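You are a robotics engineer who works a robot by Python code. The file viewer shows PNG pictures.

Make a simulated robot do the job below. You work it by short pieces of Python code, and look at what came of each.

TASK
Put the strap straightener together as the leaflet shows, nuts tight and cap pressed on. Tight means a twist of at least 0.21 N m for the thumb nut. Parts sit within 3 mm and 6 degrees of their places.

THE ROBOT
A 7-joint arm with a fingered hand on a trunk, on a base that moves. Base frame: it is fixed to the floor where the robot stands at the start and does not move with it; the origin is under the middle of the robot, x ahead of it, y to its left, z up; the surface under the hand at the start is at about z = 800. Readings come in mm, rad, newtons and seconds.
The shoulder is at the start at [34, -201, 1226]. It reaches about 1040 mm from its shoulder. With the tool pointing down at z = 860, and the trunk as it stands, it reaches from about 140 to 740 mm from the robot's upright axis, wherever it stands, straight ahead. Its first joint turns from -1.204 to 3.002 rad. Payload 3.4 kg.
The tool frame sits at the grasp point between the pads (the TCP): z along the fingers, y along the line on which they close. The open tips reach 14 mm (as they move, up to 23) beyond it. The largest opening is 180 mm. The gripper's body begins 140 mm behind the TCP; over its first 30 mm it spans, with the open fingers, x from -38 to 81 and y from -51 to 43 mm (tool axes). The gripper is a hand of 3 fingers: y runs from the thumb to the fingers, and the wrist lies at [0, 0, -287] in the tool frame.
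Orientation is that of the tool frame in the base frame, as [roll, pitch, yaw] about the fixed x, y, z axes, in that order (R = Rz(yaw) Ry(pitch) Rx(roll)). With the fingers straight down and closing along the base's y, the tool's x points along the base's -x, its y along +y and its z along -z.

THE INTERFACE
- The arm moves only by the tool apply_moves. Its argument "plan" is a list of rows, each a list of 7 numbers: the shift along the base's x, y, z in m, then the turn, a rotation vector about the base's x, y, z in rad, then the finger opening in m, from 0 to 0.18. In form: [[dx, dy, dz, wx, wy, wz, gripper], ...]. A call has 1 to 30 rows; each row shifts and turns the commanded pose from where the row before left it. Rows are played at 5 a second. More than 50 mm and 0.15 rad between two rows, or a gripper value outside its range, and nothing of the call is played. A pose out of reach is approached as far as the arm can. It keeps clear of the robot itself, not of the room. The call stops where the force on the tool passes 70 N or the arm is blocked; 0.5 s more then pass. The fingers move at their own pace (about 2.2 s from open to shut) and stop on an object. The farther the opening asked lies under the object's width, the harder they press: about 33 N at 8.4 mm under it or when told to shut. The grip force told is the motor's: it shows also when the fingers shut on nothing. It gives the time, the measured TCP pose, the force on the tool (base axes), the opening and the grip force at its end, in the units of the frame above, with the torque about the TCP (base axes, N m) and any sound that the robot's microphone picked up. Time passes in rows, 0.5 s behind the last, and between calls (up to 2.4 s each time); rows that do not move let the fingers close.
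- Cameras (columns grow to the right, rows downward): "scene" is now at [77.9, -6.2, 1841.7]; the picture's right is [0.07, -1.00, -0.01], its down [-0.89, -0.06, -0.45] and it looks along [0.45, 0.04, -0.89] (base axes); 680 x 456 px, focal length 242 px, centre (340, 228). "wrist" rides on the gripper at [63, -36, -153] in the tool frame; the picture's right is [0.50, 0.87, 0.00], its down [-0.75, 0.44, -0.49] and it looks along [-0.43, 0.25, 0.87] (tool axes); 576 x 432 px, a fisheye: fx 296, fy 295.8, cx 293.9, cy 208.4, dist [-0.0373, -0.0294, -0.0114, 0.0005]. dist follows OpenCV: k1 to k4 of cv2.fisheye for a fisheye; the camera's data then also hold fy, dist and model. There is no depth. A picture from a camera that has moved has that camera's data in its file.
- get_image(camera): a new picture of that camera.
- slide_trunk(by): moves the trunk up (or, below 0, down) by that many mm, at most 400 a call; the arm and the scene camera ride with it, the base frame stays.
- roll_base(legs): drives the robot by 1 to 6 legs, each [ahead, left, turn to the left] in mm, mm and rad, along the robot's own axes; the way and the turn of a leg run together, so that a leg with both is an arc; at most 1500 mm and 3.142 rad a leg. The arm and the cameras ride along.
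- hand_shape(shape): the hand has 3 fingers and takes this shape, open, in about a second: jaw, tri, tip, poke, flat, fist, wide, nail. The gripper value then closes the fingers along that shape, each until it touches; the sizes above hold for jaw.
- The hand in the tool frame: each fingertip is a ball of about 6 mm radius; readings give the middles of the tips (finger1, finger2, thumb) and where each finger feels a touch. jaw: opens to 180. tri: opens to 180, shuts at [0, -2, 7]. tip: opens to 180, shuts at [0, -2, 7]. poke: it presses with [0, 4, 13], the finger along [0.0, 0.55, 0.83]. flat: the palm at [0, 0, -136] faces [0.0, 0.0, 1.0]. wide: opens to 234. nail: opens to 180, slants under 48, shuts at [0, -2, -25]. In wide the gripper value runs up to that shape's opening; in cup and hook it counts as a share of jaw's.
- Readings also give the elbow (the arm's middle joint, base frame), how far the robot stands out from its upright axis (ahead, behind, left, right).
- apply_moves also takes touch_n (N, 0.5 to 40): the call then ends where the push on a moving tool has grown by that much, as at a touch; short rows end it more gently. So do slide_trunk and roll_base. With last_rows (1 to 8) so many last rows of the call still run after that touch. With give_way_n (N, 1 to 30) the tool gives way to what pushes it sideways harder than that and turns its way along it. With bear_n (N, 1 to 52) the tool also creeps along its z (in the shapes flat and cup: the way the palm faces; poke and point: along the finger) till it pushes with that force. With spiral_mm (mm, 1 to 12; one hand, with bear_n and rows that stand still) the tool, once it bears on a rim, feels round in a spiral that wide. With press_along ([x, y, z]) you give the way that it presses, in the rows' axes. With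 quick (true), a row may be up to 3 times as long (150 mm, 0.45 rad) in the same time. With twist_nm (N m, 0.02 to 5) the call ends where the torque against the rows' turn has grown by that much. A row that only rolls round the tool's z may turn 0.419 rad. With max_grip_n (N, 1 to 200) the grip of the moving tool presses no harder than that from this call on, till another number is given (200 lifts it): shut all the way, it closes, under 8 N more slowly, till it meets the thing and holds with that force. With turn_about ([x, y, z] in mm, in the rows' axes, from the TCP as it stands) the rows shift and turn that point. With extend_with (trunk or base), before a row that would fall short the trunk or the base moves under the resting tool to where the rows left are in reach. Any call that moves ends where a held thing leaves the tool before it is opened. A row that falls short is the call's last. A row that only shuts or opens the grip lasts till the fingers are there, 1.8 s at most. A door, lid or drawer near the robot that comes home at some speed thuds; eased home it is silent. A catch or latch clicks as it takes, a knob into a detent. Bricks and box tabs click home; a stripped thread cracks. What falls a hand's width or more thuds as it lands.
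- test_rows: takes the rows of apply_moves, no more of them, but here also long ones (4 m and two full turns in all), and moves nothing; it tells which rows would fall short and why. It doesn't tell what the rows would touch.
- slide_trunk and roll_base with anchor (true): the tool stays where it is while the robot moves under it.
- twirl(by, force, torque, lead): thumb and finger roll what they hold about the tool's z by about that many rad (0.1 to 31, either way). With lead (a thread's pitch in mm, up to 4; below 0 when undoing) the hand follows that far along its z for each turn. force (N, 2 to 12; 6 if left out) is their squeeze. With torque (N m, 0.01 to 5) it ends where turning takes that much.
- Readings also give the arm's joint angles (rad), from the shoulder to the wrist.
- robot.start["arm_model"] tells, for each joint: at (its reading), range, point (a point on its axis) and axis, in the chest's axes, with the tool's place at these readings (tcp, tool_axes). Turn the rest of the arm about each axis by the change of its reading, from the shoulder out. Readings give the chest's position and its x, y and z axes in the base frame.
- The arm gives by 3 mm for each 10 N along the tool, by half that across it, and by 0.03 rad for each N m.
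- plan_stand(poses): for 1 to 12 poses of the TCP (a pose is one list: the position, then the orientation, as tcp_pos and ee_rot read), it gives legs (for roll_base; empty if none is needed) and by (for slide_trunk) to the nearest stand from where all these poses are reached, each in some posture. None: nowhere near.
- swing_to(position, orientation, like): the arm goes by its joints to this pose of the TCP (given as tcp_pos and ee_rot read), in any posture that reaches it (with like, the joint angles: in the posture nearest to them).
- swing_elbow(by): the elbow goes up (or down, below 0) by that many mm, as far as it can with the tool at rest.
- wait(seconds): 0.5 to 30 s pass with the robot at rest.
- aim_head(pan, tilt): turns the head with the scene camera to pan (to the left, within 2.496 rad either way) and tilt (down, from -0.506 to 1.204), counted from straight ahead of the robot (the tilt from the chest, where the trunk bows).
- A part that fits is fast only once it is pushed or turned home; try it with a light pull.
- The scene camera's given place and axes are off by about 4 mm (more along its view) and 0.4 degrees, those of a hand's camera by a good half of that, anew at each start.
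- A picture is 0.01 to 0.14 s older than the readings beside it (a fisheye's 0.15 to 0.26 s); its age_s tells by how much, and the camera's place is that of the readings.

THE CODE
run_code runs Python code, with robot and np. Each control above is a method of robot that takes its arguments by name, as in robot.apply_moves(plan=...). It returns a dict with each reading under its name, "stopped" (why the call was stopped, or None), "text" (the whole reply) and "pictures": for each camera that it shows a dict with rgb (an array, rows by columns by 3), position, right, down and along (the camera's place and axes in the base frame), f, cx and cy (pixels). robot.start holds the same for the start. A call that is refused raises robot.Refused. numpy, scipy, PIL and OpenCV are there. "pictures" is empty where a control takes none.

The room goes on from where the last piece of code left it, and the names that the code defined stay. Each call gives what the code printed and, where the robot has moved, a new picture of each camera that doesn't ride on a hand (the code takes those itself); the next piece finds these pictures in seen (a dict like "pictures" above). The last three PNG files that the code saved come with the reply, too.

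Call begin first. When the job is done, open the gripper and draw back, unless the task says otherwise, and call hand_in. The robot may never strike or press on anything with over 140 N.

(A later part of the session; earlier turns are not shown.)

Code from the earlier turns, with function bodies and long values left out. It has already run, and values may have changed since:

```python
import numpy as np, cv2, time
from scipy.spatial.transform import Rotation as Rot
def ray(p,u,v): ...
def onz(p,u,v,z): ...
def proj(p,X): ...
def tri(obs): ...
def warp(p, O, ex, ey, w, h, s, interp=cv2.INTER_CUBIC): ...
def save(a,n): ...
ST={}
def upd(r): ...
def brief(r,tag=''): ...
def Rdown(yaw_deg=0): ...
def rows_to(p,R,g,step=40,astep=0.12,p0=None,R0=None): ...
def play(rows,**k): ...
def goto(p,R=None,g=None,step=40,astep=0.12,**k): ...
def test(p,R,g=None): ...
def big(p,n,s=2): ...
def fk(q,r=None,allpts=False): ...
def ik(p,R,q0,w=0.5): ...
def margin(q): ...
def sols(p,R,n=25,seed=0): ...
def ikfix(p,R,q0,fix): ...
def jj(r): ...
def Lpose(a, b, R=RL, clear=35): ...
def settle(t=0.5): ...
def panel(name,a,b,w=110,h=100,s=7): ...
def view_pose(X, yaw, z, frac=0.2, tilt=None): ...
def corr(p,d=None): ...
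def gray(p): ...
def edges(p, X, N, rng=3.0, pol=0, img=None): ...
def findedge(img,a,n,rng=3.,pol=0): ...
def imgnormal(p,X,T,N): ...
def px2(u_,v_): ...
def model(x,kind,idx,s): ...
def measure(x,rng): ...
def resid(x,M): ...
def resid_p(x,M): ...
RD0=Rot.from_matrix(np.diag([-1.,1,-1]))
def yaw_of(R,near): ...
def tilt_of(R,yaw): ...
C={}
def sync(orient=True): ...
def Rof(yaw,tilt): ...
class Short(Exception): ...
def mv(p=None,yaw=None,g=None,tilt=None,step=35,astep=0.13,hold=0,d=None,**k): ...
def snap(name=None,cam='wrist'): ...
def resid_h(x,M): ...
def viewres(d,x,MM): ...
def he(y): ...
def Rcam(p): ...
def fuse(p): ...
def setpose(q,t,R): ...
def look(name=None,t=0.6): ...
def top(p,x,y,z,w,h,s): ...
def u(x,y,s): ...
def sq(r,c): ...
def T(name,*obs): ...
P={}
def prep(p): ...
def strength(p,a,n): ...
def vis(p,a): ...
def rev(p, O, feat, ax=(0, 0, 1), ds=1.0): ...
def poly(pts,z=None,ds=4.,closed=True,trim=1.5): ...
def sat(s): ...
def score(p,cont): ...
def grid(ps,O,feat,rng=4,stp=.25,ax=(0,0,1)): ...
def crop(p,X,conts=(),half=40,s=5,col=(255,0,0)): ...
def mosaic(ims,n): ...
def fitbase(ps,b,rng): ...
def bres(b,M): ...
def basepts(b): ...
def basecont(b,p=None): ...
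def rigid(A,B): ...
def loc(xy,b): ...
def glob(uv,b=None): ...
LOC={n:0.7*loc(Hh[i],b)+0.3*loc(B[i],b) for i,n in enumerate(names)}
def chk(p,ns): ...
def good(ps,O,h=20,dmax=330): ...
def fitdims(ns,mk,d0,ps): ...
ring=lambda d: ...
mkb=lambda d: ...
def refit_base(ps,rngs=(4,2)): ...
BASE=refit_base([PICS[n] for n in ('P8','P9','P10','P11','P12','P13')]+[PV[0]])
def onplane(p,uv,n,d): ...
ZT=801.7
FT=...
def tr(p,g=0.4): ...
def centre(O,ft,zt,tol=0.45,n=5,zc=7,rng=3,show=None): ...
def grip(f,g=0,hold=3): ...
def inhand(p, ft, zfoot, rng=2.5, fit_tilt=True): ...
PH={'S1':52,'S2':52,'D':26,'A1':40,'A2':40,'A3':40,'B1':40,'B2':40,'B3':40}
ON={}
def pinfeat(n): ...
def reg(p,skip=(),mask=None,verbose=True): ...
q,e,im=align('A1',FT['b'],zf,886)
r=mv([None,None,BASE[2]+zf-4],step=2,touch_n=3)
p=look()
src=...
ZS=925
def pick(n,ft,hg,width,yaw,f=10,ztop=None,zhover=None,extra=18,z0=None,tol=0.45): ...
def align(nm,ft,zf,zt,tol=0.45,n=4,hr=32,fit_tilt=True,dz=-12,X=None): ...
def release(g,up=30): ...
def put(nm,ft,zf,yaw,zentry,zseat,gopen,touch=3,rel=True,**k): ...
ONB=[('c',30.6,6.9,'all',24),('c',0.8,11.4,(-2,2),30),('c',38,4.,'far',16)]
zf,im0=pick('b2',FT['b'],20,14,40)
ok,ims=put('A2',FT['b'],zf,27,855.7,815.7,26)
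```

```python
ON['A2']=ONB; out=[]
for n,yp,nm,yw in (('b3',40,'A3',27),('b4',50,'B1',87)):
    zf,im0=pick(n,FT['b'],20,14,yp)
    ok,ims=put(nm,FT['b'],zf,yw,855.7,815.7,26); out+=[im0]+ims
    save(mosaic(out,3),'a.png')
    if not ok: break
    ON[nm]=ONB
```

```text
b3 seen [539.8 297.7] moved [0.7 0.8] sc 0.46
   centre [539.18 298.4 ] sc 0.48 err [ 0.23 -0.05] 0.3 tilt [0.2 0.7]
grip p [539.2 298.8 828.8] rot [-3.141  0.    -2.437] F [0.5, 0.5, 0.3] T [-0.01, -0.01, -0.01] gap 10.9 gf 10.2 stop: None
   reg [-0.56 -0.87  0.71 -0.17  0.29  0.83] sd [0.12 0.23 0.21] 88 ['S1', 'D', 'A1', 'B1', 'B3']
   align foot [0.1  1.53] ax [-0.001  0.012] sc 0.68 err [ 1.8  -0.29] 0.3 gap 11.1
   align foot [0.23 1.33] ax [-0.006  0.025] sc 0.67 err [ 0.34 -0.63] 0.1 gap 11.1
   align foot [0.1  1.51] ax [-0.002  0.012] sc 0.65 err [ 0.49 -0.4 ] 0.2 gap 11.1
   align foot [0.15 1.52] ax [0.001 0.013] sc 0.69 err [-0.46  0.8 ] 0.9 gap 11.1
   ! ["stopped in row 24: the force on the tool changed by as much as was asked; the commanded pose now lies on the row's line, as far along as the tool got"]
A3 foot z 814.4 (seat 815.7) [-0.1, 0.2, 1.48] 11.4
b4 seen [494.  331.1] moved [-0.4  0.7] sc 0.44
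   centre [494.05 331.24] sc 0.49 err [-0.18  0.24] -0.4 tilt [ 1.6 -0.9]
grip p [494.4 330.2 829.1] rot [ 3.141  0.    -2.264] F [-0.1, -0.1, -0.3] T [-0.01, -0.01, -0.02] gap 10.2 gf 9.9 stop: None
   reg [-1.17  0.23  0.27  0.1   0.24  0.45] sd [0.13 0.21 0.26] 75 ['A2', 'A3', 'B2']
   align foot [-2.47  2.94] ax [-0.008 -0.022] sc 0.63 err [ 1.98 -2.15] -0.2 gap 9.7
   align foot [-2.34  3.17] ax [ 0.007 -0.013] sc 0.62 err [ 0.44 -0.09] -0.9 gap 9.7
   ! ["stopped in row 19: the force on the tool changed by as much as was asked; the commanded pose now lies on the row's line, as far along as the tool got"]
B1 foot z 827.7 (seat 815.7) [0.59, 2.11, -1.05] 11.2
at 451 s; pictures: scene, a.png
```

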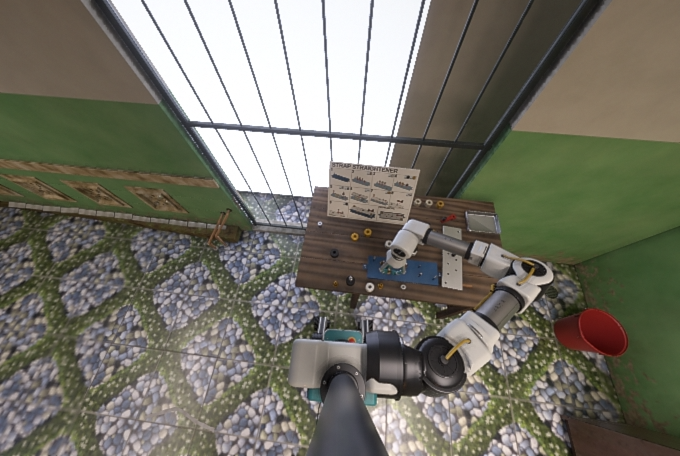

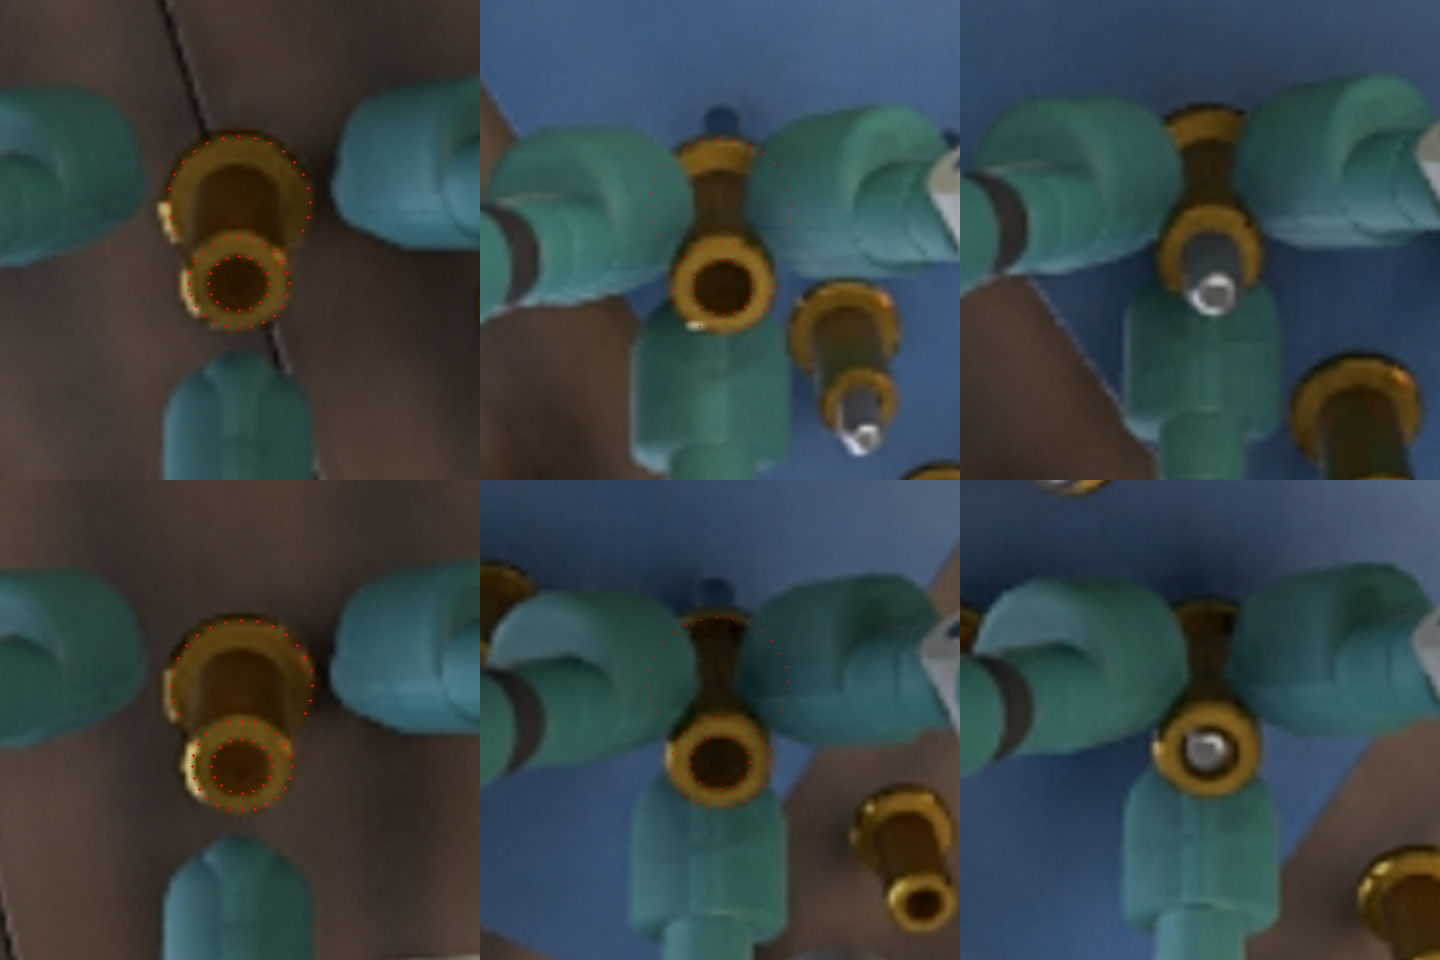

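```python
src = r'''
def seat(zf,zentry,zseat,touch=3,tries=4):
    for i in range(tries):
        r=mv([None,None,zseat+zf-4],step=2,touch_n=touch+i)
        p=look(t=0.7); foot=p['t'][2]-zf; Fm=np.array(ST['r']['mean force']); print('   foot z %.1f (seat %.1f)'%(foot,zseat),Fm,ST['r']['finger_gap'])
        if foot<zseat+1.2 or foot>zentry-3.5: break
        if np.linalg.norm(Fm[:2])>1: mv(d=[*np.clip(Fm[:2]*.3,-1,1),0])
    return foot<zseat+1.5,p
def put(nm,ft,zf,yaw,zentry,zseat,gopen,touch=3,rel=True,**k):
    X=glob(LOC[nm]); mv([X[0],X[1],ZS],yaw); mv([None,None,zentry+4+zf],step=15)
    q,e,im=align(nm,ft,zf,zentry+4+zf,**k); assert np.linalg.norm(e)<1.0
    ok,p=seat(zf,zentry,zseat,touch); im2=crop(p,p['t'],half=60,s=4); print(nm,ok)
    if ok and rel: release(gopen)
    return ok,[im,im2]
'''
open('h11.py','w').write(src); exec(src)
ok,p=seat(zf,855.7,815.7); assert ok
out=[crop(p,p['t'],half=60,s=4)]*1
release(26); ON['B1']=ONB
for n,yp,nm,yw,ex in (('b5',75,'B2',87,18),('b6',132,'B3',147,14)):
    zf,im0=pick(n,FT['b'],20,14,yp,extra=ex)
    ok,ims=put(nm,FT['b'],zf,yw,855.7,815.7,26); out+=[im0]+ims
    save(mosaic(out,3),'a.png')
    if not ok: break
    ON[nm]=ONB
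```

```text
! ["stopped in row 9: the force on the tool changed by as much as was asked; the commanded pose now lies on the row's line, as far along as the tool got"]
   foot z 814.1 (seat 815.7) [-0.4   1.44  0.79] 11.5
b5 seen [417.  201.3] moved [0.3 0.5] sc 0.48
   centre [417.18 202.07] sc 0.55 err [ 0.91 -0.73] -1.3 tilt [-1.2 -0.1]
   centre [417.54 201.53] sc 0.54 err [-0.02 -0.04] -0.0 tilt [-3.4 -1.5]
grip p [418.  202.4 828.6] rot [-3.139 -0.002 -1.832] F [-0.4, 0.7, 0.3] T [0.01, 0.0, 0.0] gap 9.8 gf 7.0 stop: None
Traceback (most recent call last):
  File "code47", line 22, in <module>
    zf,im0=pick(n,FT['b'],20,14,yp,extra=ex)
           ~~~~^^^^^^^^^^^^^^^^^^^^^^^^^^^^^
AssertionError
at 468 s; pictures: scene
```

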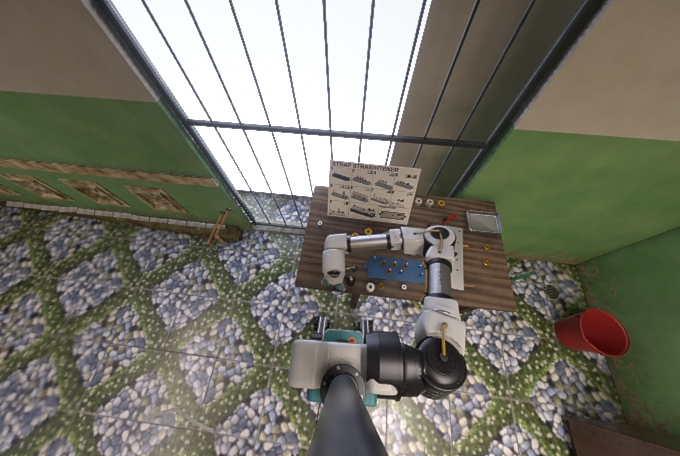

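```python
p=look(t=1.0); print(ST['r']['text'])
zf=p['t'][2]-ZT
f0,a0,sc,im=inhand(p,FT['b'],zf,4); print(f0,a0,sc); save(im,'a.png')
```

```text
time: 468.6
tcp_pos: [418.0, 202.4, 828.7]
ee_rot: [-3.139, -0.002, -1.832]
force: [-0.7, 0.0, 0.7]
mean force: [-0.01, 0.18, -0.16]
ft_torque: [0.02, 0.0, 0.02]
finger_gap: 10.1
gripper_force: 6.8
shape: tip
fingertips: [[9.1, 5.6, 7.1], [-8.9, 6.1, 7.2], [-0.1, -11.4, 7.6]]
touch: [[7.9, 3.1, 6.7], [-5.6, 1.9, 7.7], [0.5, -6.7, 7.2]]
joint angles: [1.267, 0.323, -1.761, 1.918, -1.958, 1.415, 1.913]
elbow: [480.9, -138.3, 1186.6]
trunk travel left (down, up): [-416.0, 127.0]
robot x, y, heading: [102.1, 157.4, 0.001]
stands out: [464.0, 282.0, 253.0, 361.0]
chest position: [108.6, 152.4, 1306.5]
chest axes: [[0.9999, -0.0035, -0.014], [0.0035, 1.0, 0.0024], [0.014, -0.0025, 0.9999]]
head pan, tilt: [0.068, 1.1]
[-1.657  0.314 26.906] [ 0.047 -0.01  -1.   ] 0.4766428213124148
at 469 s; pictures: scene, a.png
```

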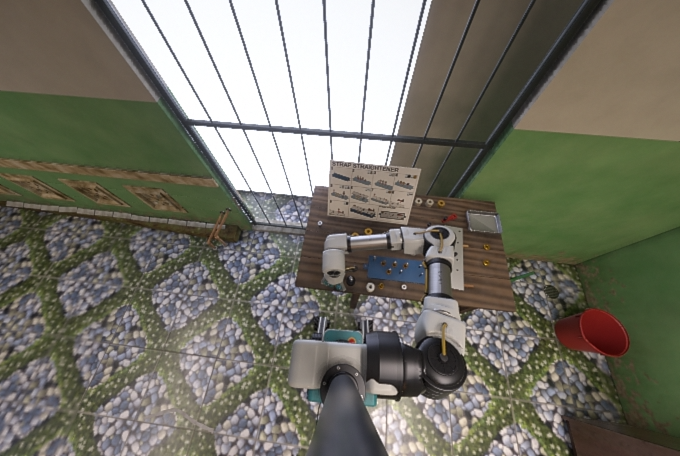

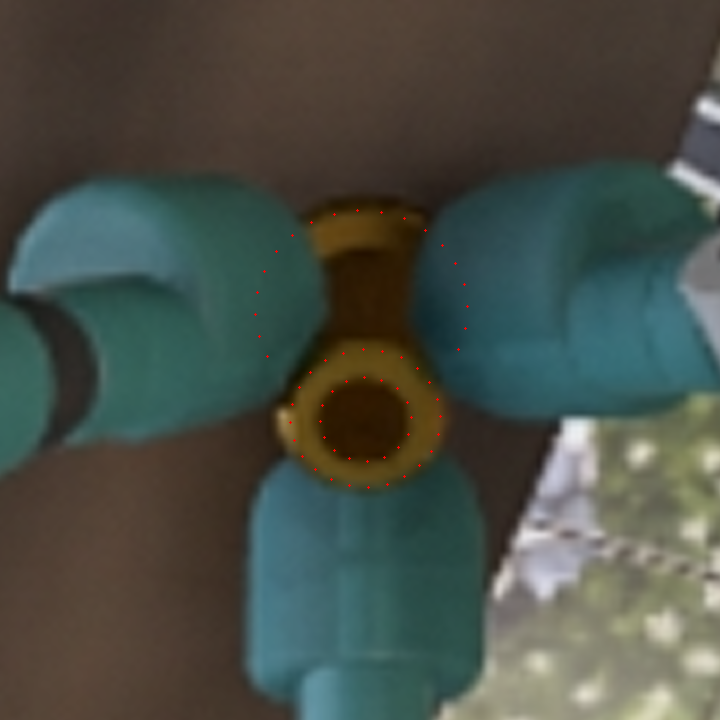

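```python
s_=open('h10.py').read().replace("assert abs(r['finger_gap']-width)<4.5 and r['gripper_force']>f*.7","assert abs(r['finger_gap']-width)<5.5 and r['gripper_force']>min(5,f*.5)")
open('h10.py','w').write(s_); exec(s_); exec(open('h11.py').read())
mv(d=[0,0,16],step=8); r=mv([None,None,ZS]); brief(r)
ok,ims=put('B2',FT['b'],zf,87,855.7,815.7,26); out=[ims[0]]+ims; save(mosaic(out,3),'a.png'); assert ok
ON['B2']=ONB
zf,im0=pick('b6',FT['b'],20,14,132,extra=14)
ok,ims=put('B3',FT['b'],zf,147,855.7,815.7,26); out+=[im0]+ims
save(mosaic(out,3),'a.png')
if ok: ON['B3']=ONB
```

```text
p [417.4 200.4 924.7] rot [-3.139 -0.002 -1.832] F [-0.2, -0.9, -1.1] T [0.0, 0.0, -0.04] gap 10.1 gf 6.4 stop: None
   reg [-0.78 -0.83 -0.21 -0.25 -0.12  0.32] sd [0.13 0.23 0.24] 85 ['D', 'A3', 'B3']
   align foot [-0.42 -0.31] ax [-0.01   0.006] sc 0.75 err [0.05 0.32] -1.5 gap 10.5
   ! ["stopped in row 24: the force on the tool changed by as much as was asked; the commanded pose now lies on the row's line, as far along as the tool got"]
   foot z 814.6 (seat 815.7) [-0.55 -1.02  1.42] 11.4
B2 True
b6 seen [421.6  -6.2] moved [-0.3  1.3] sc 0.83
   centre [420.81  -7.85] sc 0.85 err [-0.62 -2.26] 0.7 tilt [ 2.1 -1.3]
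   centre [420.9   -6.79] sc 0.84 err [-0.81 -0.18] -0.0 tilt [ 2.9 -1.9]
   centre [421.61  -7.49] sc 0.89 err [ 0.56 -0.04] 0.6 tilt [ 2.9 -2.8]
   centre [421.48  -7.05] sc 0.84 err [-0.81  0.11] -0.3 tilt [ 2.4 -2.8]
   centre [420.83  -7.31] sc 0.90 err [0.62 0.25] 0.3 tilt [ 1.6 -2.1]
grip p [420.1  -7.6 828. ] rot [-3.139  0.001 -0.836] F [-1.1, -0.7, 0.3] T [0.02, -0.01, -0.03] gap 12.9 gf 7.0 stop: None
   reg [-0.06 -0.17  0.27 -0.32  0.07 -0.4 ] sd [0.13 0.19 0.23] 104 ['D', 'A2', 'A3', 'B1', 'B2']
   align foot [-0.22 -0.53] ax [0.027 0.01 ] sc 0.94 err [-0.74 -1.38] -0.5 gap 13.0
   align foot [-0.12 -0.25] ax [0.02  0.023] sc 0.93 err [0.39 0.3 ] -0.0 gap 13.0
   align foot [-0.11 -0.22] ax [0.02  0.024] sc 0.95 err [0.39 0.37] -0.1 gap 13.0
   align foot [-0.14 -0.43] ax [0.023 0.009] sc 0.92 err [-0.47 -0.56] -0.0 gap 13.0
   ! ["stopped in row 18: the force on the tool changed by as much as was asked; the commanded pose now lies on the row's line, as far along as the tool got"]
   foot z 827.9 (seat 815.7) [-1.81 -0.36 -0.79] 12.3
   ! ["stopped in row 9: the force on the tool changed by as much as was asked; the commanded pose now lies on the row's line, as far along as the tool got"]
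   foot z 814.4 (seat 815.7) [-2.62 -0.42  1.59] 12.2
B3 True
at 519 s; pictures: scene, a.png
```

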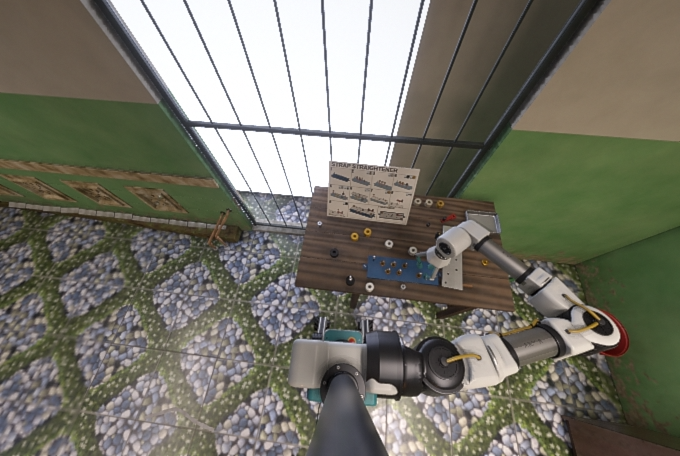

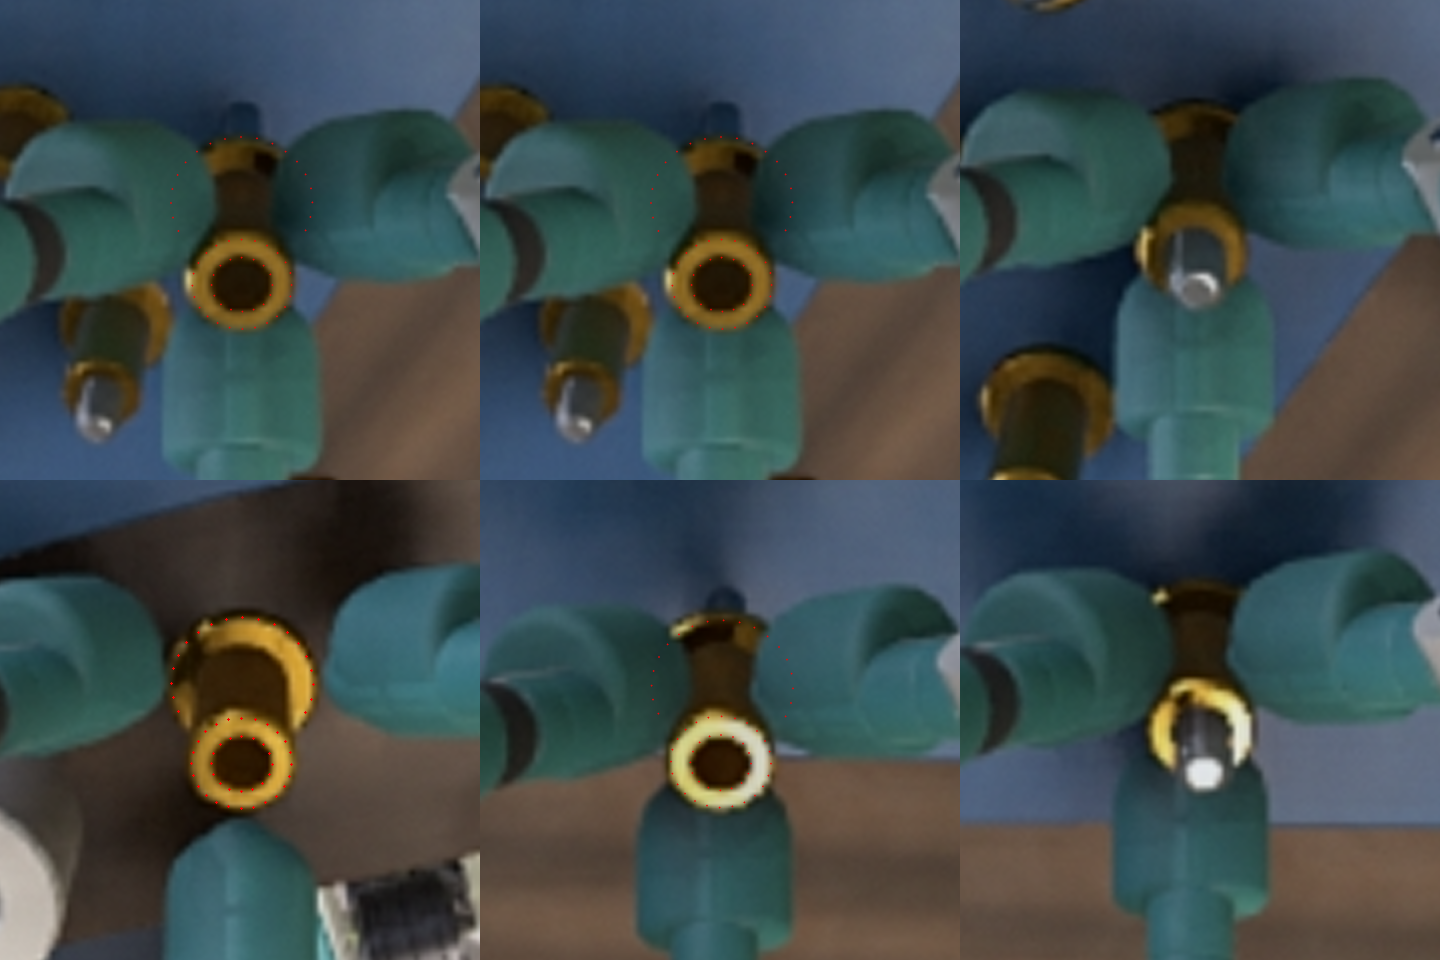

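```python
src = r'''
def fingerpts(gap):
    r0=gap/2+6; S=[]
    d=np.array([np.sin(.47),0,np.cos(.47)]); o=np.array([r0,0,-7.])
    S.append([*o,6])
    for s in np.arange(2,28,2.):
        w=min(5,1+s*.6)
        for t in (-w,0,w): S.append([*(o+s*d+[0,t,0]),6.5])
    for s in np.arange(28,95,3.): S.append([*(o+s*d+[max(0,s-38)*.06,0,0]),7.5 if s<45 else 9])
    S=np.array(S); out=[]
    for a in (-90,30,150):
        out.append(np.c_[Rot.from_euler('z',a,degrees=True).apply(S[:,:3]),S[:,3]])
    return np.vstack(out)
def clear(tcp,yaw,gap,obs):
    S=fingerpts(gap); X=Rot.from_euler('z',yaw,degrees=True).apply(S[:,:3])+tcp; m=1e9
    for x,y,R,zt in obs:
        dr=np.hypot(X[:,0]-x,X[:,1]-y)-R; dz=X[:,2]-zt
        d=np.where((dr>0)&(dz>0),np.hypot(dr,dz),np.maximum(dr,dz))-S[:,3]; m=min(m,d.min())
    return m
def obstacles(have,skip):
    o=[]
    for n in PH:
        if n==skip: continue
        X=glob(LOC[n]); o.append((X[0],X[1],4.5,X[2]+PH[n]))
        if n[0] in 'AB': o.append((X[0],X[1],7,X[2]+31))
        if n in have: o.append((X[0],X[1],have[n][0],X[2]+have[n][1]))
    return o
def bestyaw(nm,z,gap,have):
    X=glob(LOC[nm]); o=obstacles(have,nm); ys=np.arange(30,150,3)
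    c=[clear([X[0],X[1],z],y,gap,o) for y in ys]; i=int(np.argmax(c)); return int(ys[i]),round(c[i],1)
'''
open('h12.py','w').write(src); exec(src)
import itertools
for order in (['A1','A2','A3','B1','B2','B3'],['A2','A1','A3','B1','B2','B3'],['A2','A1','A3','B2','B1','B3']):
    have={}; o=[]
    for nm in order:
        o.append((nm,bestyaw(nm,818.7+20+7,(41 if nm=='B3' else 36)+7,have))); have[nm]=(20.5 if nm=='B3' else 18,29)
    print(o)
print('S1',bestyaw('S1',815.7+24+7,28,have),'S2',bestyaw('S2',815.7+24+7,28,have))
p_,R_=view_pose([505,-95,815],60,915,.25); mv(p_,60,g=120); p=look(); tr(p); big(p,'a.png',2.5)
```

```text
[('A1', (96, np.float64(6.4))), ('A2', (138, np.float64(3.5))), ('A3', (138, np.float64(3.7))), ('B1', (87, np.float64(-2.7))), ('B2', (87, np.float64(-2.7))), ('B3', (39, np.float64(16.6)))]
[('A2', (147, np.float64(7.9))), ('A1', (84, np.float64(1.6))), ('A3', (138, np.float64(3.7))), ('B1', (87, np.float64(-2.7))), ('B2', (87, np.float64(-2.7))), ('B3', (39, np.float64(16.6)))]
[('A2', (147, np.float64(7.9))), ('A1', (84, np.float64(1.6))), ('A3', (138, np.float64(3.7))), ('B2', (87, np.float64(-2.7))), ('B1', (87, np.float64(-2.7))), ('B3', (39, np.float64(16.6)))]
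S1 (42, np.float64(10.4)) S2 (108, np.float64(24.7))
at 523 s; pictures: scene, a.png
```

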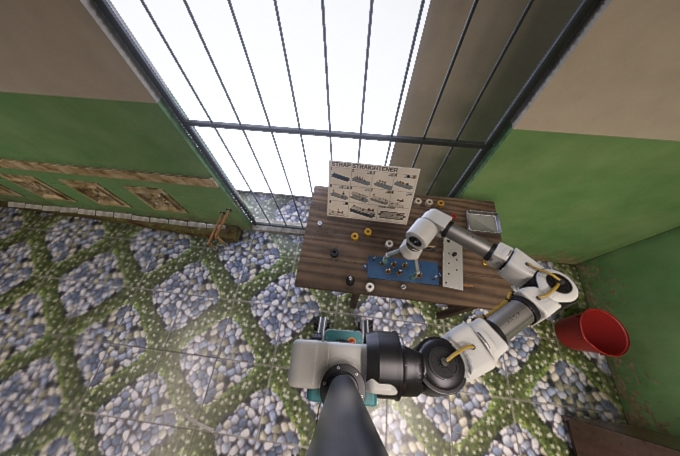

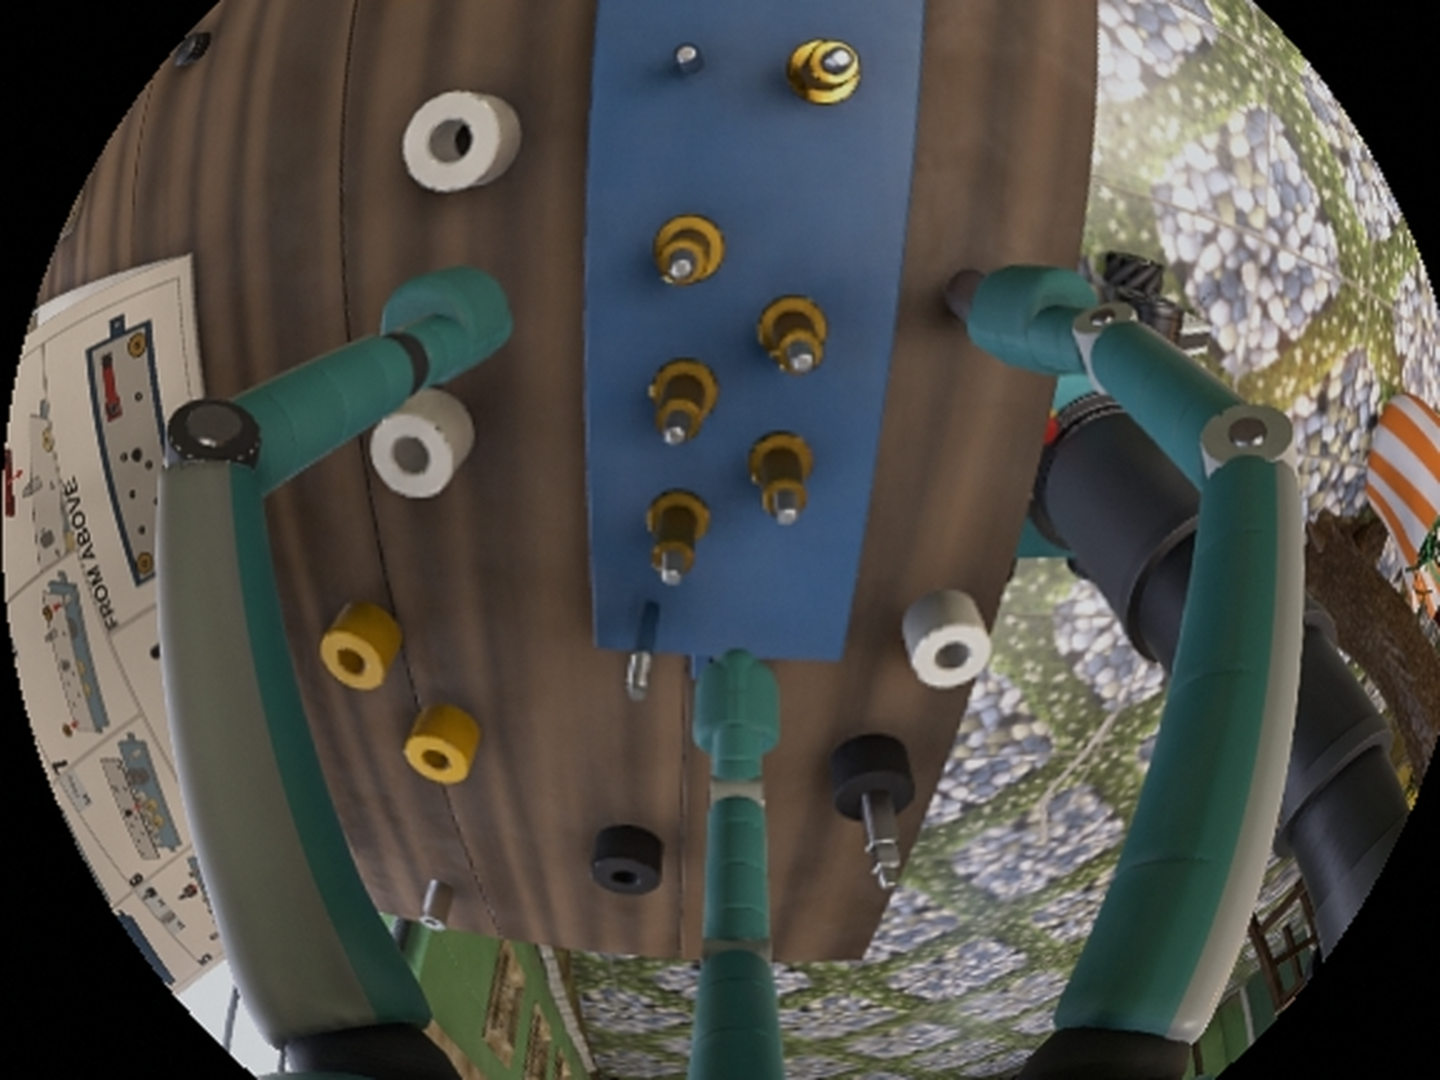

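```python
src = r'''
def putroll(nm,ft,zf,yaw,gopen,rel=True,hr=48):
    X=glob(LOC[nm]); mv([X[0],X[1],ZS],yaw); mv([None,None,860+zf],step=15)
    q,e,im=align(nm,ft,zf,860+zf,tol=1.0,hr=hr,fit_tilt=False,dz=0); assert np.linalg.norm(e)<2
    r=mv([None,None,849.5+zf],step=2,touch_n=3); assert not r['stopped']
    q,e,im=align(nm,ft,zf,849.5+zf,tol=.4,n=5,hr=hr,fit_tilt=False,dz=0); assert np.linalg.norm(e)<1
    ok,p=seat(zf,846.3,818.7); im2=crop(p,p['t'],half=60,s=4); print(nm,ok)
    if ok and rel: release(gopen)
    return ok,[im,im2]
'''
open('h13.py','w').write(src); exec(src)
zf,im0=pick('w3',FT['w'],20,36,105,f=10,extra=14,tol=.6)
ok,ims=putroll('A1',FT['w'],zf,96,44); save(mosaic([im0]+ims,3),'a.png')
```

```text
w3 seen [411.3  43.6] moved [ 0.1 -0.3] sc 0.86
   centre [411.2   43.72] sc 0.90 err [-0.21 -0.93] -0.4 tilt [-1.6 -1.7]
   centre [410.97  43.75] sc 0.88 err [-0.35 -0.59] -0.4 tilt [-1.7 -1.6]
   centre [411.35  43.72] sc 0.86 err [-0.16  0.33] -0.2 tilt [-1.6 -1.4]
grip p [411.9  43.3 828.5] rot [-3.141 -0.002 -1.304] F [-0.2, 0.0, -0.2] T [0.0, 0.02, 0.0] gap 30.9 gf 9.9 stop: None
   reg [ 0.19 -0.28  0.19 -0.04  0.4  -0.02] sd [0.25 0.25 0.38] 44 ['A2', 'A3', 'B2']
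   align foot [0.05 0.38] ax [-0.005 -0.004] sc 0.83 err [-0.11 -0.61] -0.9 gap 32.8
   reg [0.36 0.04 0.07 0.05 0.7  0.36] sd [0.24 0.24 0.35] 47 ['A2', 'A3', 'B2']
   align foot [0.09 0.36] ax [-0.004 -0.004] sc 0.87 err [-0.19 -0.81] -0.2 gap 32.8
   align foot [0.1  0.37] ax [-0.005 -0.004] sc 0.85 err [-0.05  0.58] 0.3 gap 32.8
   align foot [0.09 0.36] ax [-0.004 -0.004] sc 0.84 err [ 0.09 -0.13] -0.4 gap 32.8
   ! ["stopped in row 18: the force on the tool changed by as much as was asked; the commanded pose now lies on the row's line, as far along as the tool got"]
   foot z 818.4 (seat 818.7) [ 0.08 -0.22  1.14] 32.5
A1 True
at 553 s; pictures: scene, a.png
```

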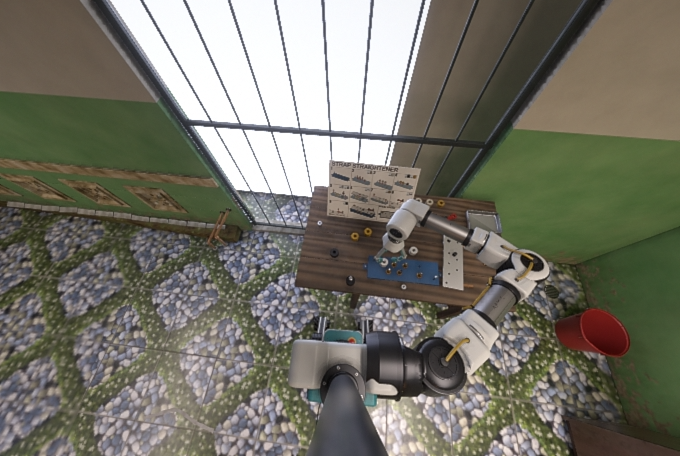

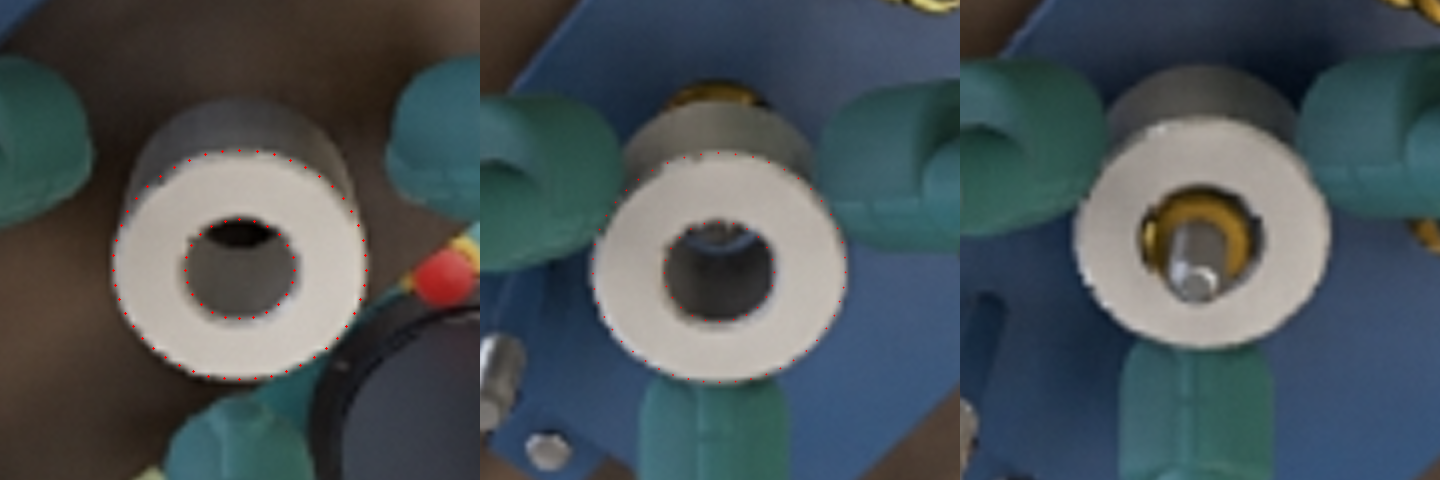

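```python
ONR=lambda R:[('c',30.6,6.9,(-2,2),24),('s',32,37,4.,4),('c',38,4.,'far',20),('c',29,R,'all',14)]
ON['A1']=ONR(18); out=[]
for n,nm in (('w1','A2'),('w2','A3')):
    zf,im0=pick(n,FT['w'],20,36,138,f=10,extra=14,tol=.6)
    ok,ims=putroll(nm,FT['w'],zf,138,43); out+=[im0]+ims; save(mosaic(out,3),'a.png')
    if not ok: break
    ON[nm]=ONR(18)
```

```text
w1 seen [630.  -49.1] moved [-0.4  1.5] sc 0.89
   centre [630.13 -49.88] sc 0.91 err [0.47 0.08] 0.7 tilt [ 2.7 -0.2]
grip p [629.7 -50.5 827.7] rot [-3.14   0.002 -0.729] F [0.7, 0.5, -0.4] T [0.0, 0.0, 0.0] gap 33.3 gf 9.4 stop: None
   reg [-0.81  0.01  0.29  0.07 -0.07 -0.15] sd [0.21 0.24 0.21] 85 ['S2', 'D']
   align foot [ 0.43 -0.08] ax [-0.001 -0.002] sc 0.86 err [1.22 2.01] -0.1 gap 32.6
   align foot [ 0.44 -0.08] ax [-0.001 -0.002] sc 0.86 err [-0.53 -0.  ] -1.0 gap 32.9
   reg [-0.57  0.62 -0.42  0.25 -0.08 -0.24] sd [0.21 0.24 0.21] 87 ['D']
   align foot [ 0.26 -0.14] ax [-0.002 -0.003] sc 0.84 err [-1.12  0.44] -0.3 gap 32.7
   align foot [ 0.68 -0.17] ax [-0.001 -0.003] sc 0.78 err [-0.31 -0.19] -0.0 gap 32.7
   ! ["stopped in row 18: the force on the tool changed by as much as was asked; the commanded pose now lies on the row's line, as far along as the tool got"]
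   foot z 818.8 (seat 818.7) [0.11 0.35 1.35] 32.8
A2 True
w2 seen [ 601.1 -166.8] moved [-0.3 -0.1] sc 0.89
   centre [ 601.22 -166.39] sc 0.88 err [-0.35 -0.73] -1.4 tilt [ 0.8 -0.9]
   centre [ 601.41 -166.4 ] sc 0.91 err [ 0.1  -0.69] 0.6 tilt [ 0.9 -0.9]
   centre [ 600.95 -166.35] sc 0.88 err [-0.09  0.45] 0.6 tilt [1.  0.2]
grip p [ 602.  -167.1  828.2] rot [ 3.141  0.002 -0.729] F [0.8, -0.4, 0.0] T [0.02, -0.03, -0.01] gap 32.5 gf 6.9 stop: None
   reg [-0.71  0.7   0.47  0.48 -0.06 -0.22] sd [0.23 0.26 0.24] 66 ['S1', 'D']
   align foot [-0.14  1.47] ax [-0.001 -0.002] sc 0.82 err [2.05 0.15] -1.4 gap 31.3
   align foot [-0.15  1.46] ax [-0.    -0.002] sc 0.83 err [ 0.2  -0.05] 0.3 gap 31.3
   reg [-0.22 -0.17 -0.12  0.35 -0.24  0.04] sd [0.21 0.23 0.21] 71 ['S1', 'D', 'B1']
   align foot [-0.13  1.41] ax [-0.001 -0.003] sc 0.82 err [0.31 0.58] -0.6 gap 31.4
   align foot [-0.12  1.45] ax [-0.    -0.003] sc 0.83 err [-0.42 -0.31] -0.6 gap 31.4
   align foot [-0.11  1.46] ax [-0.001 -0.002] sc 0.82 err [-0.4  -0.24] -0.8 gap 31.4
   align foot [-0.11  1.45] ax [-0.    -0.003] sc 0.83 err [-0.42 -0.21] -0.8 gap 31.4
   align foot [-0.11  1.41] ax [-0.001 -0.002] sc 0.82 err [0.74 0.  ] -1.3 gap 31.4
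   ! ["stopped in row 18: the force on the tool changed by as much as was asked; the commanded pose now lies on the row's line, as far along as the tool got"]
   foot z 818.1 (seat 818.7) [ 0.61 -0.08  1.18] 31.5
A3 True
at 611 s; pictures: scene, a.png
```

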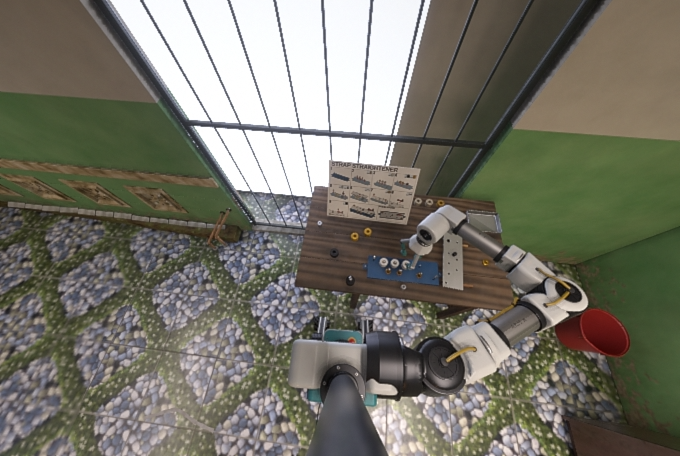

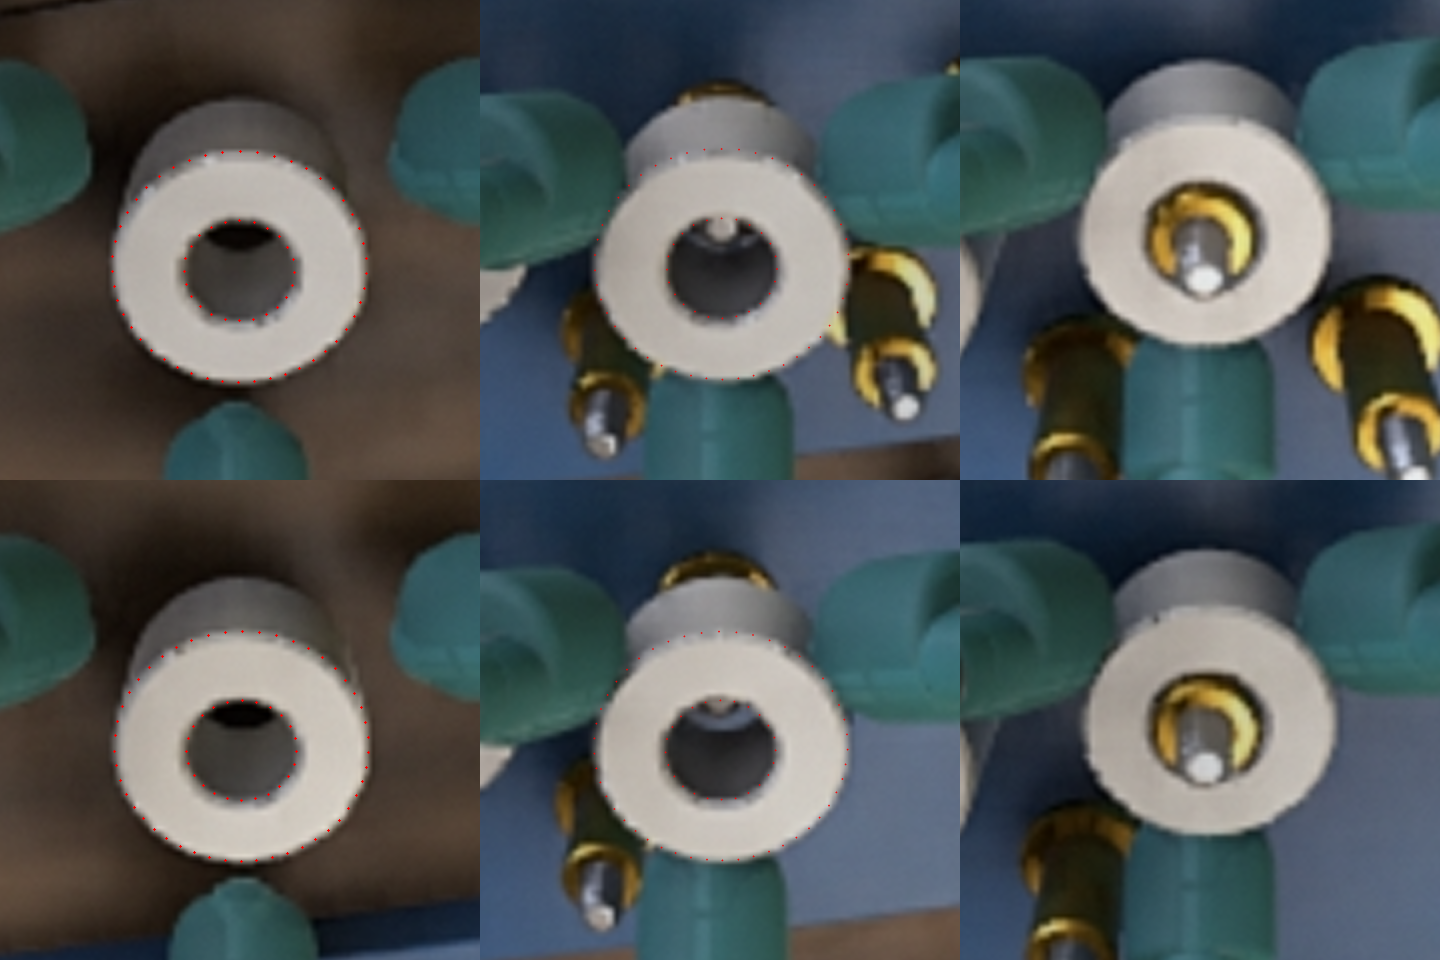

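```python
zf,im0=pick('k',FT['k'],20,41,60,f=10,extra=14,tol=.6)
ok,ims=putroll('B3',FT['k'],zf,39,50,hr=54); out=[im0]+ims; save(mosaic(out,3),'a.png'); assert ok
ON['B3']=ONR(20.5)
src=r'''
def seat(zf,zentry,zseat,touch=3,tries=4,slack=1.2):
    for i in range(tries):
        r=mv([None,None,zseat+zf-4],step=2,touch_n=touch+i)
        p=look(t=0.7); foot=p['t'][2]-zf; Fm=np.array(ST['r']['mean force']); print('   foot z %.1f (seat %.1f)'%(foot,zseat),Fm,ST['r']['finger_gap'])
        if foot<zseat+slack or foot>zentry-3.5: break
        if np.linalg.norm(Fm[:2])>1: mv(d=[*np.clip(Fm[:2]*.3,-1,1),0])
    return foot<zseat+slack+.3,p
def putroll(nm,ft,zf,yaw,gopen,rel=True,hr=48,slack=1.2):
    X=glob(LOC[nm]); mv([X[0],X[1],ZS],yaw); mv([None,None,860+zf],step=15)
    q,e,im=align(nm,ft,zf,860+zf,tol=1.0,hr=hr,fit_tilt=False,dz=0); assert np.linalg.norm(e)<2
    r=mv([None,None,849.5+zf],step=2,touch_n=3); assert not r['stopped']
    q,e,im=align(nm,ft,zf,849.5+zf,tol=.5,n=5,hr=hr,fit_tilt=False,dz=0); assert np.linalg.norm(e)<1
    ok,p=seat(zf,846.3,818.7,slack=slack); im2=crop(p,p['t'],half=60,s=4); print(nm,ok)
    if ok and rel: release(gopen)
    return ok,[im,im2]
'''
open('h13.py','w').write(src); exec(src)
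zf,im0=pick('y1',FT['y'],22,36,87,f=10,extra=14,tol=.6)
ok,ims=putroll('B1',FT['y'],zf,87,41,rel=False,slack=4); out+=[im0]+ims; save(mosaic(out,3),'a.png')
```

```text
k seen [569.  218.6] moved [0.4 0.6] sc 0.36
   centre [569.57 218.87] sc 0.30 err [ 0.48 -0.28] 0.6 tilt [-0.4 -0.9]
grip p [569.1 218.6 828.2] rot [-3.139  0.001 -2.087] F [-0.2, -0.3, -0.8] T [-0.03, 0.03, 0.01] gap 34.4 gf 6.9 stop: None
Traceback (most recent call last):
  File "code53", line 2, in <module>
    zf,im0=pick('k',FT['k'],20,41,60,f=10,extra=14,tol=.6)
           ~~~~^^^^^^^^^^^^^^^^^^^^^^^^^^^^^^^^^^^^^^^^^^^
AssertionError
at 621 s; pictures: scene
```

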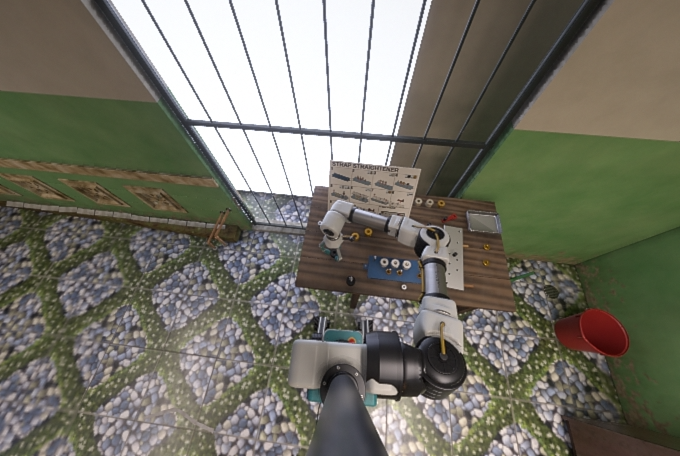

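```python
p=look(t=1.0); print(ST['r']['text'])
zf=p['t'][2]-ZT
f0,a0,sc,im=inhand(p,FT['k'],zf,4,False); print(f0,a0,sc); save(im,'a.png')
```

```text
time: 621.6
tcp_pos: [569.1, 218.7, 828.3]
ee_rot: [-3.139, 0.001, -2.087]
force: [0.4, -0.6, -0.4]
mean force: [0.15, -0.2, -0.26]
ft_torque: [0.0, 0.02, 0.0]
finger_gap: 34.4
gripper_force: 7.2
shape: tip
fingertips: [[21.8, 13.3, 7.3], [-22.2, 13.4, 7.3], [0.2, -22.9, 6.4]]
touch: [[18.4, 12.1, 7.0], [-18.0, 11.7, 7.5], [0.5, -18.5, 7.2]]
joint angles: [1.236, 0.272, -1.595, 1.475, -1.897, 1.426, 1.744]
elbow: [482.0, -119.6, 1179.4]
trunk travel left (down, up): [-415.0, 128.0]
robot x, y, heading: [102.1, 157.4, 0.001]
stands out: [577.0, 282.0, 253.0, 344.0]
chest position: [110.0, 151.9, 1309.3]
chest axes: [[0.9999, -0.0035, -0.0142], [0.0035, 1.0, 0.0023], [0.0142, -0.0024, 0.9999]]
head pan, tilt: [0.068, 1.1]
[ 0.11   2.077 26.343] [ 0.  0. -1.] 0.3551772304182623
at 622 s; pictures: scene, a.png
```

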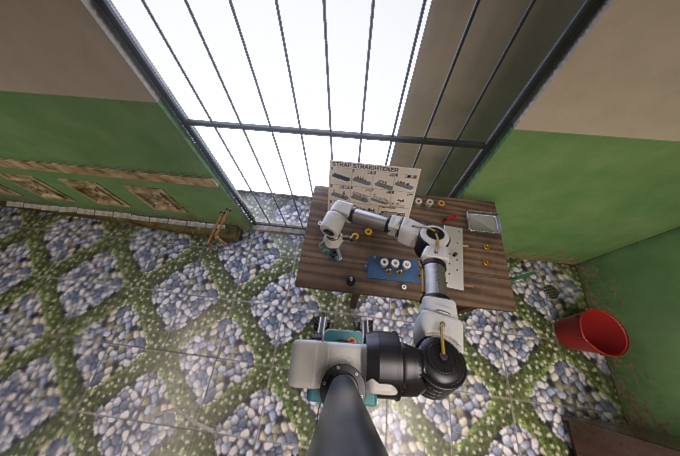

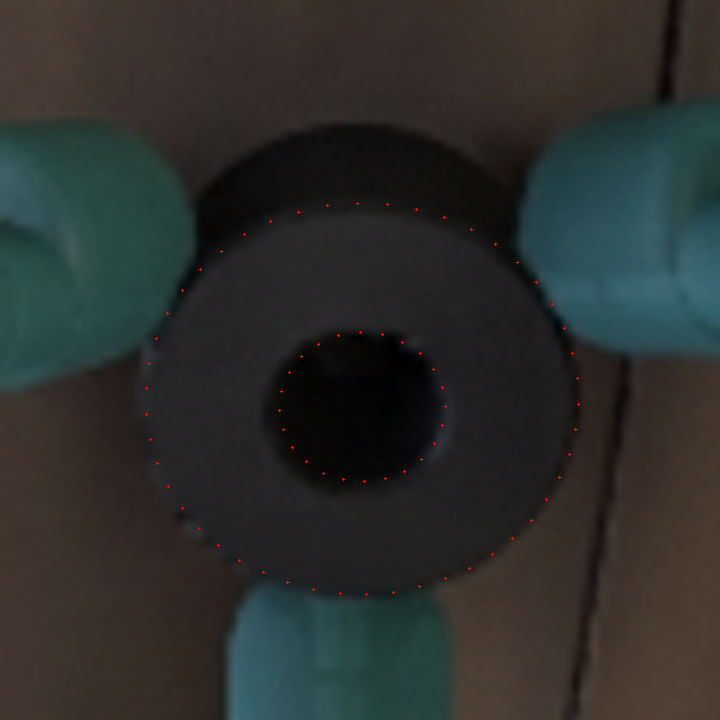

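```python
q=setpose(prep(p),[0,0,0],RD0)
best=[]
for R in np.arange(20,22.1,.25):
    O,sc=grid([q],[0,0,-zf],[('c',26,R,'all',48)],4); best.append((round(sc,3),R,O[:2].round(2)))
print(best)
best=[]
for R in np.arange(7.25,9.1,.25):
    O,sc=grid([q],[0,0,-zf],[('c',26,R,'all',48)],4); best.append((round(sc,3),R,O[:2].round(2)))
print(best)
```

```text
[(np.float64(0.312), np.float64(20.0), array([-0.05,  2.98])), (np.float64(0.338), np.float64(20.25), array([0.14, 2.79])), (np.float64(0.336), np.float64(20.5), array([0.22, 2.6 ])), (np.float64(0.325), np.float64(20.75), array([-0.  ,  2.04])), (np.float64(0.338), np.float64(21.0), array([0.2 , 1.83])), (np.float64(0.332), np.float64(21.25), array([0.41, 1.7 ])), (np.float64(0.309), np.float64(21.5), array([0.59, 1.46])), (np.float64(0.282), np.float64(21.75), array([0.78, 1.26])), (np.float64(0.263), np.float64(22.0), array([0.89, 1.06]))]
[(np.float64(0.365), np.float64(7.25), array([-0.48,  1.12])), (np.float64(0.436), np.float64(7.5), array([-0.05,  1.64])), (np.float64(0.503), np.float64(7.75), array([0.1 , 1.64])), (np.float64(0.54), np.float64(8.0), array([0.4 , 1.45])), (np.float64(0.56), np.float64(8.25), array([0.69, 1.41])), (np.float64(0.537), np.float64(8.5), array([0.84, 1.45])), (np.float64(0.462), np.float64(8.75), array([0.98, 1.58])), (np.float64(0.402), np.float64(9.0), array([0.9 , 2.24]))]
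at 622 s; pictures: none, as the robot has not moved
```

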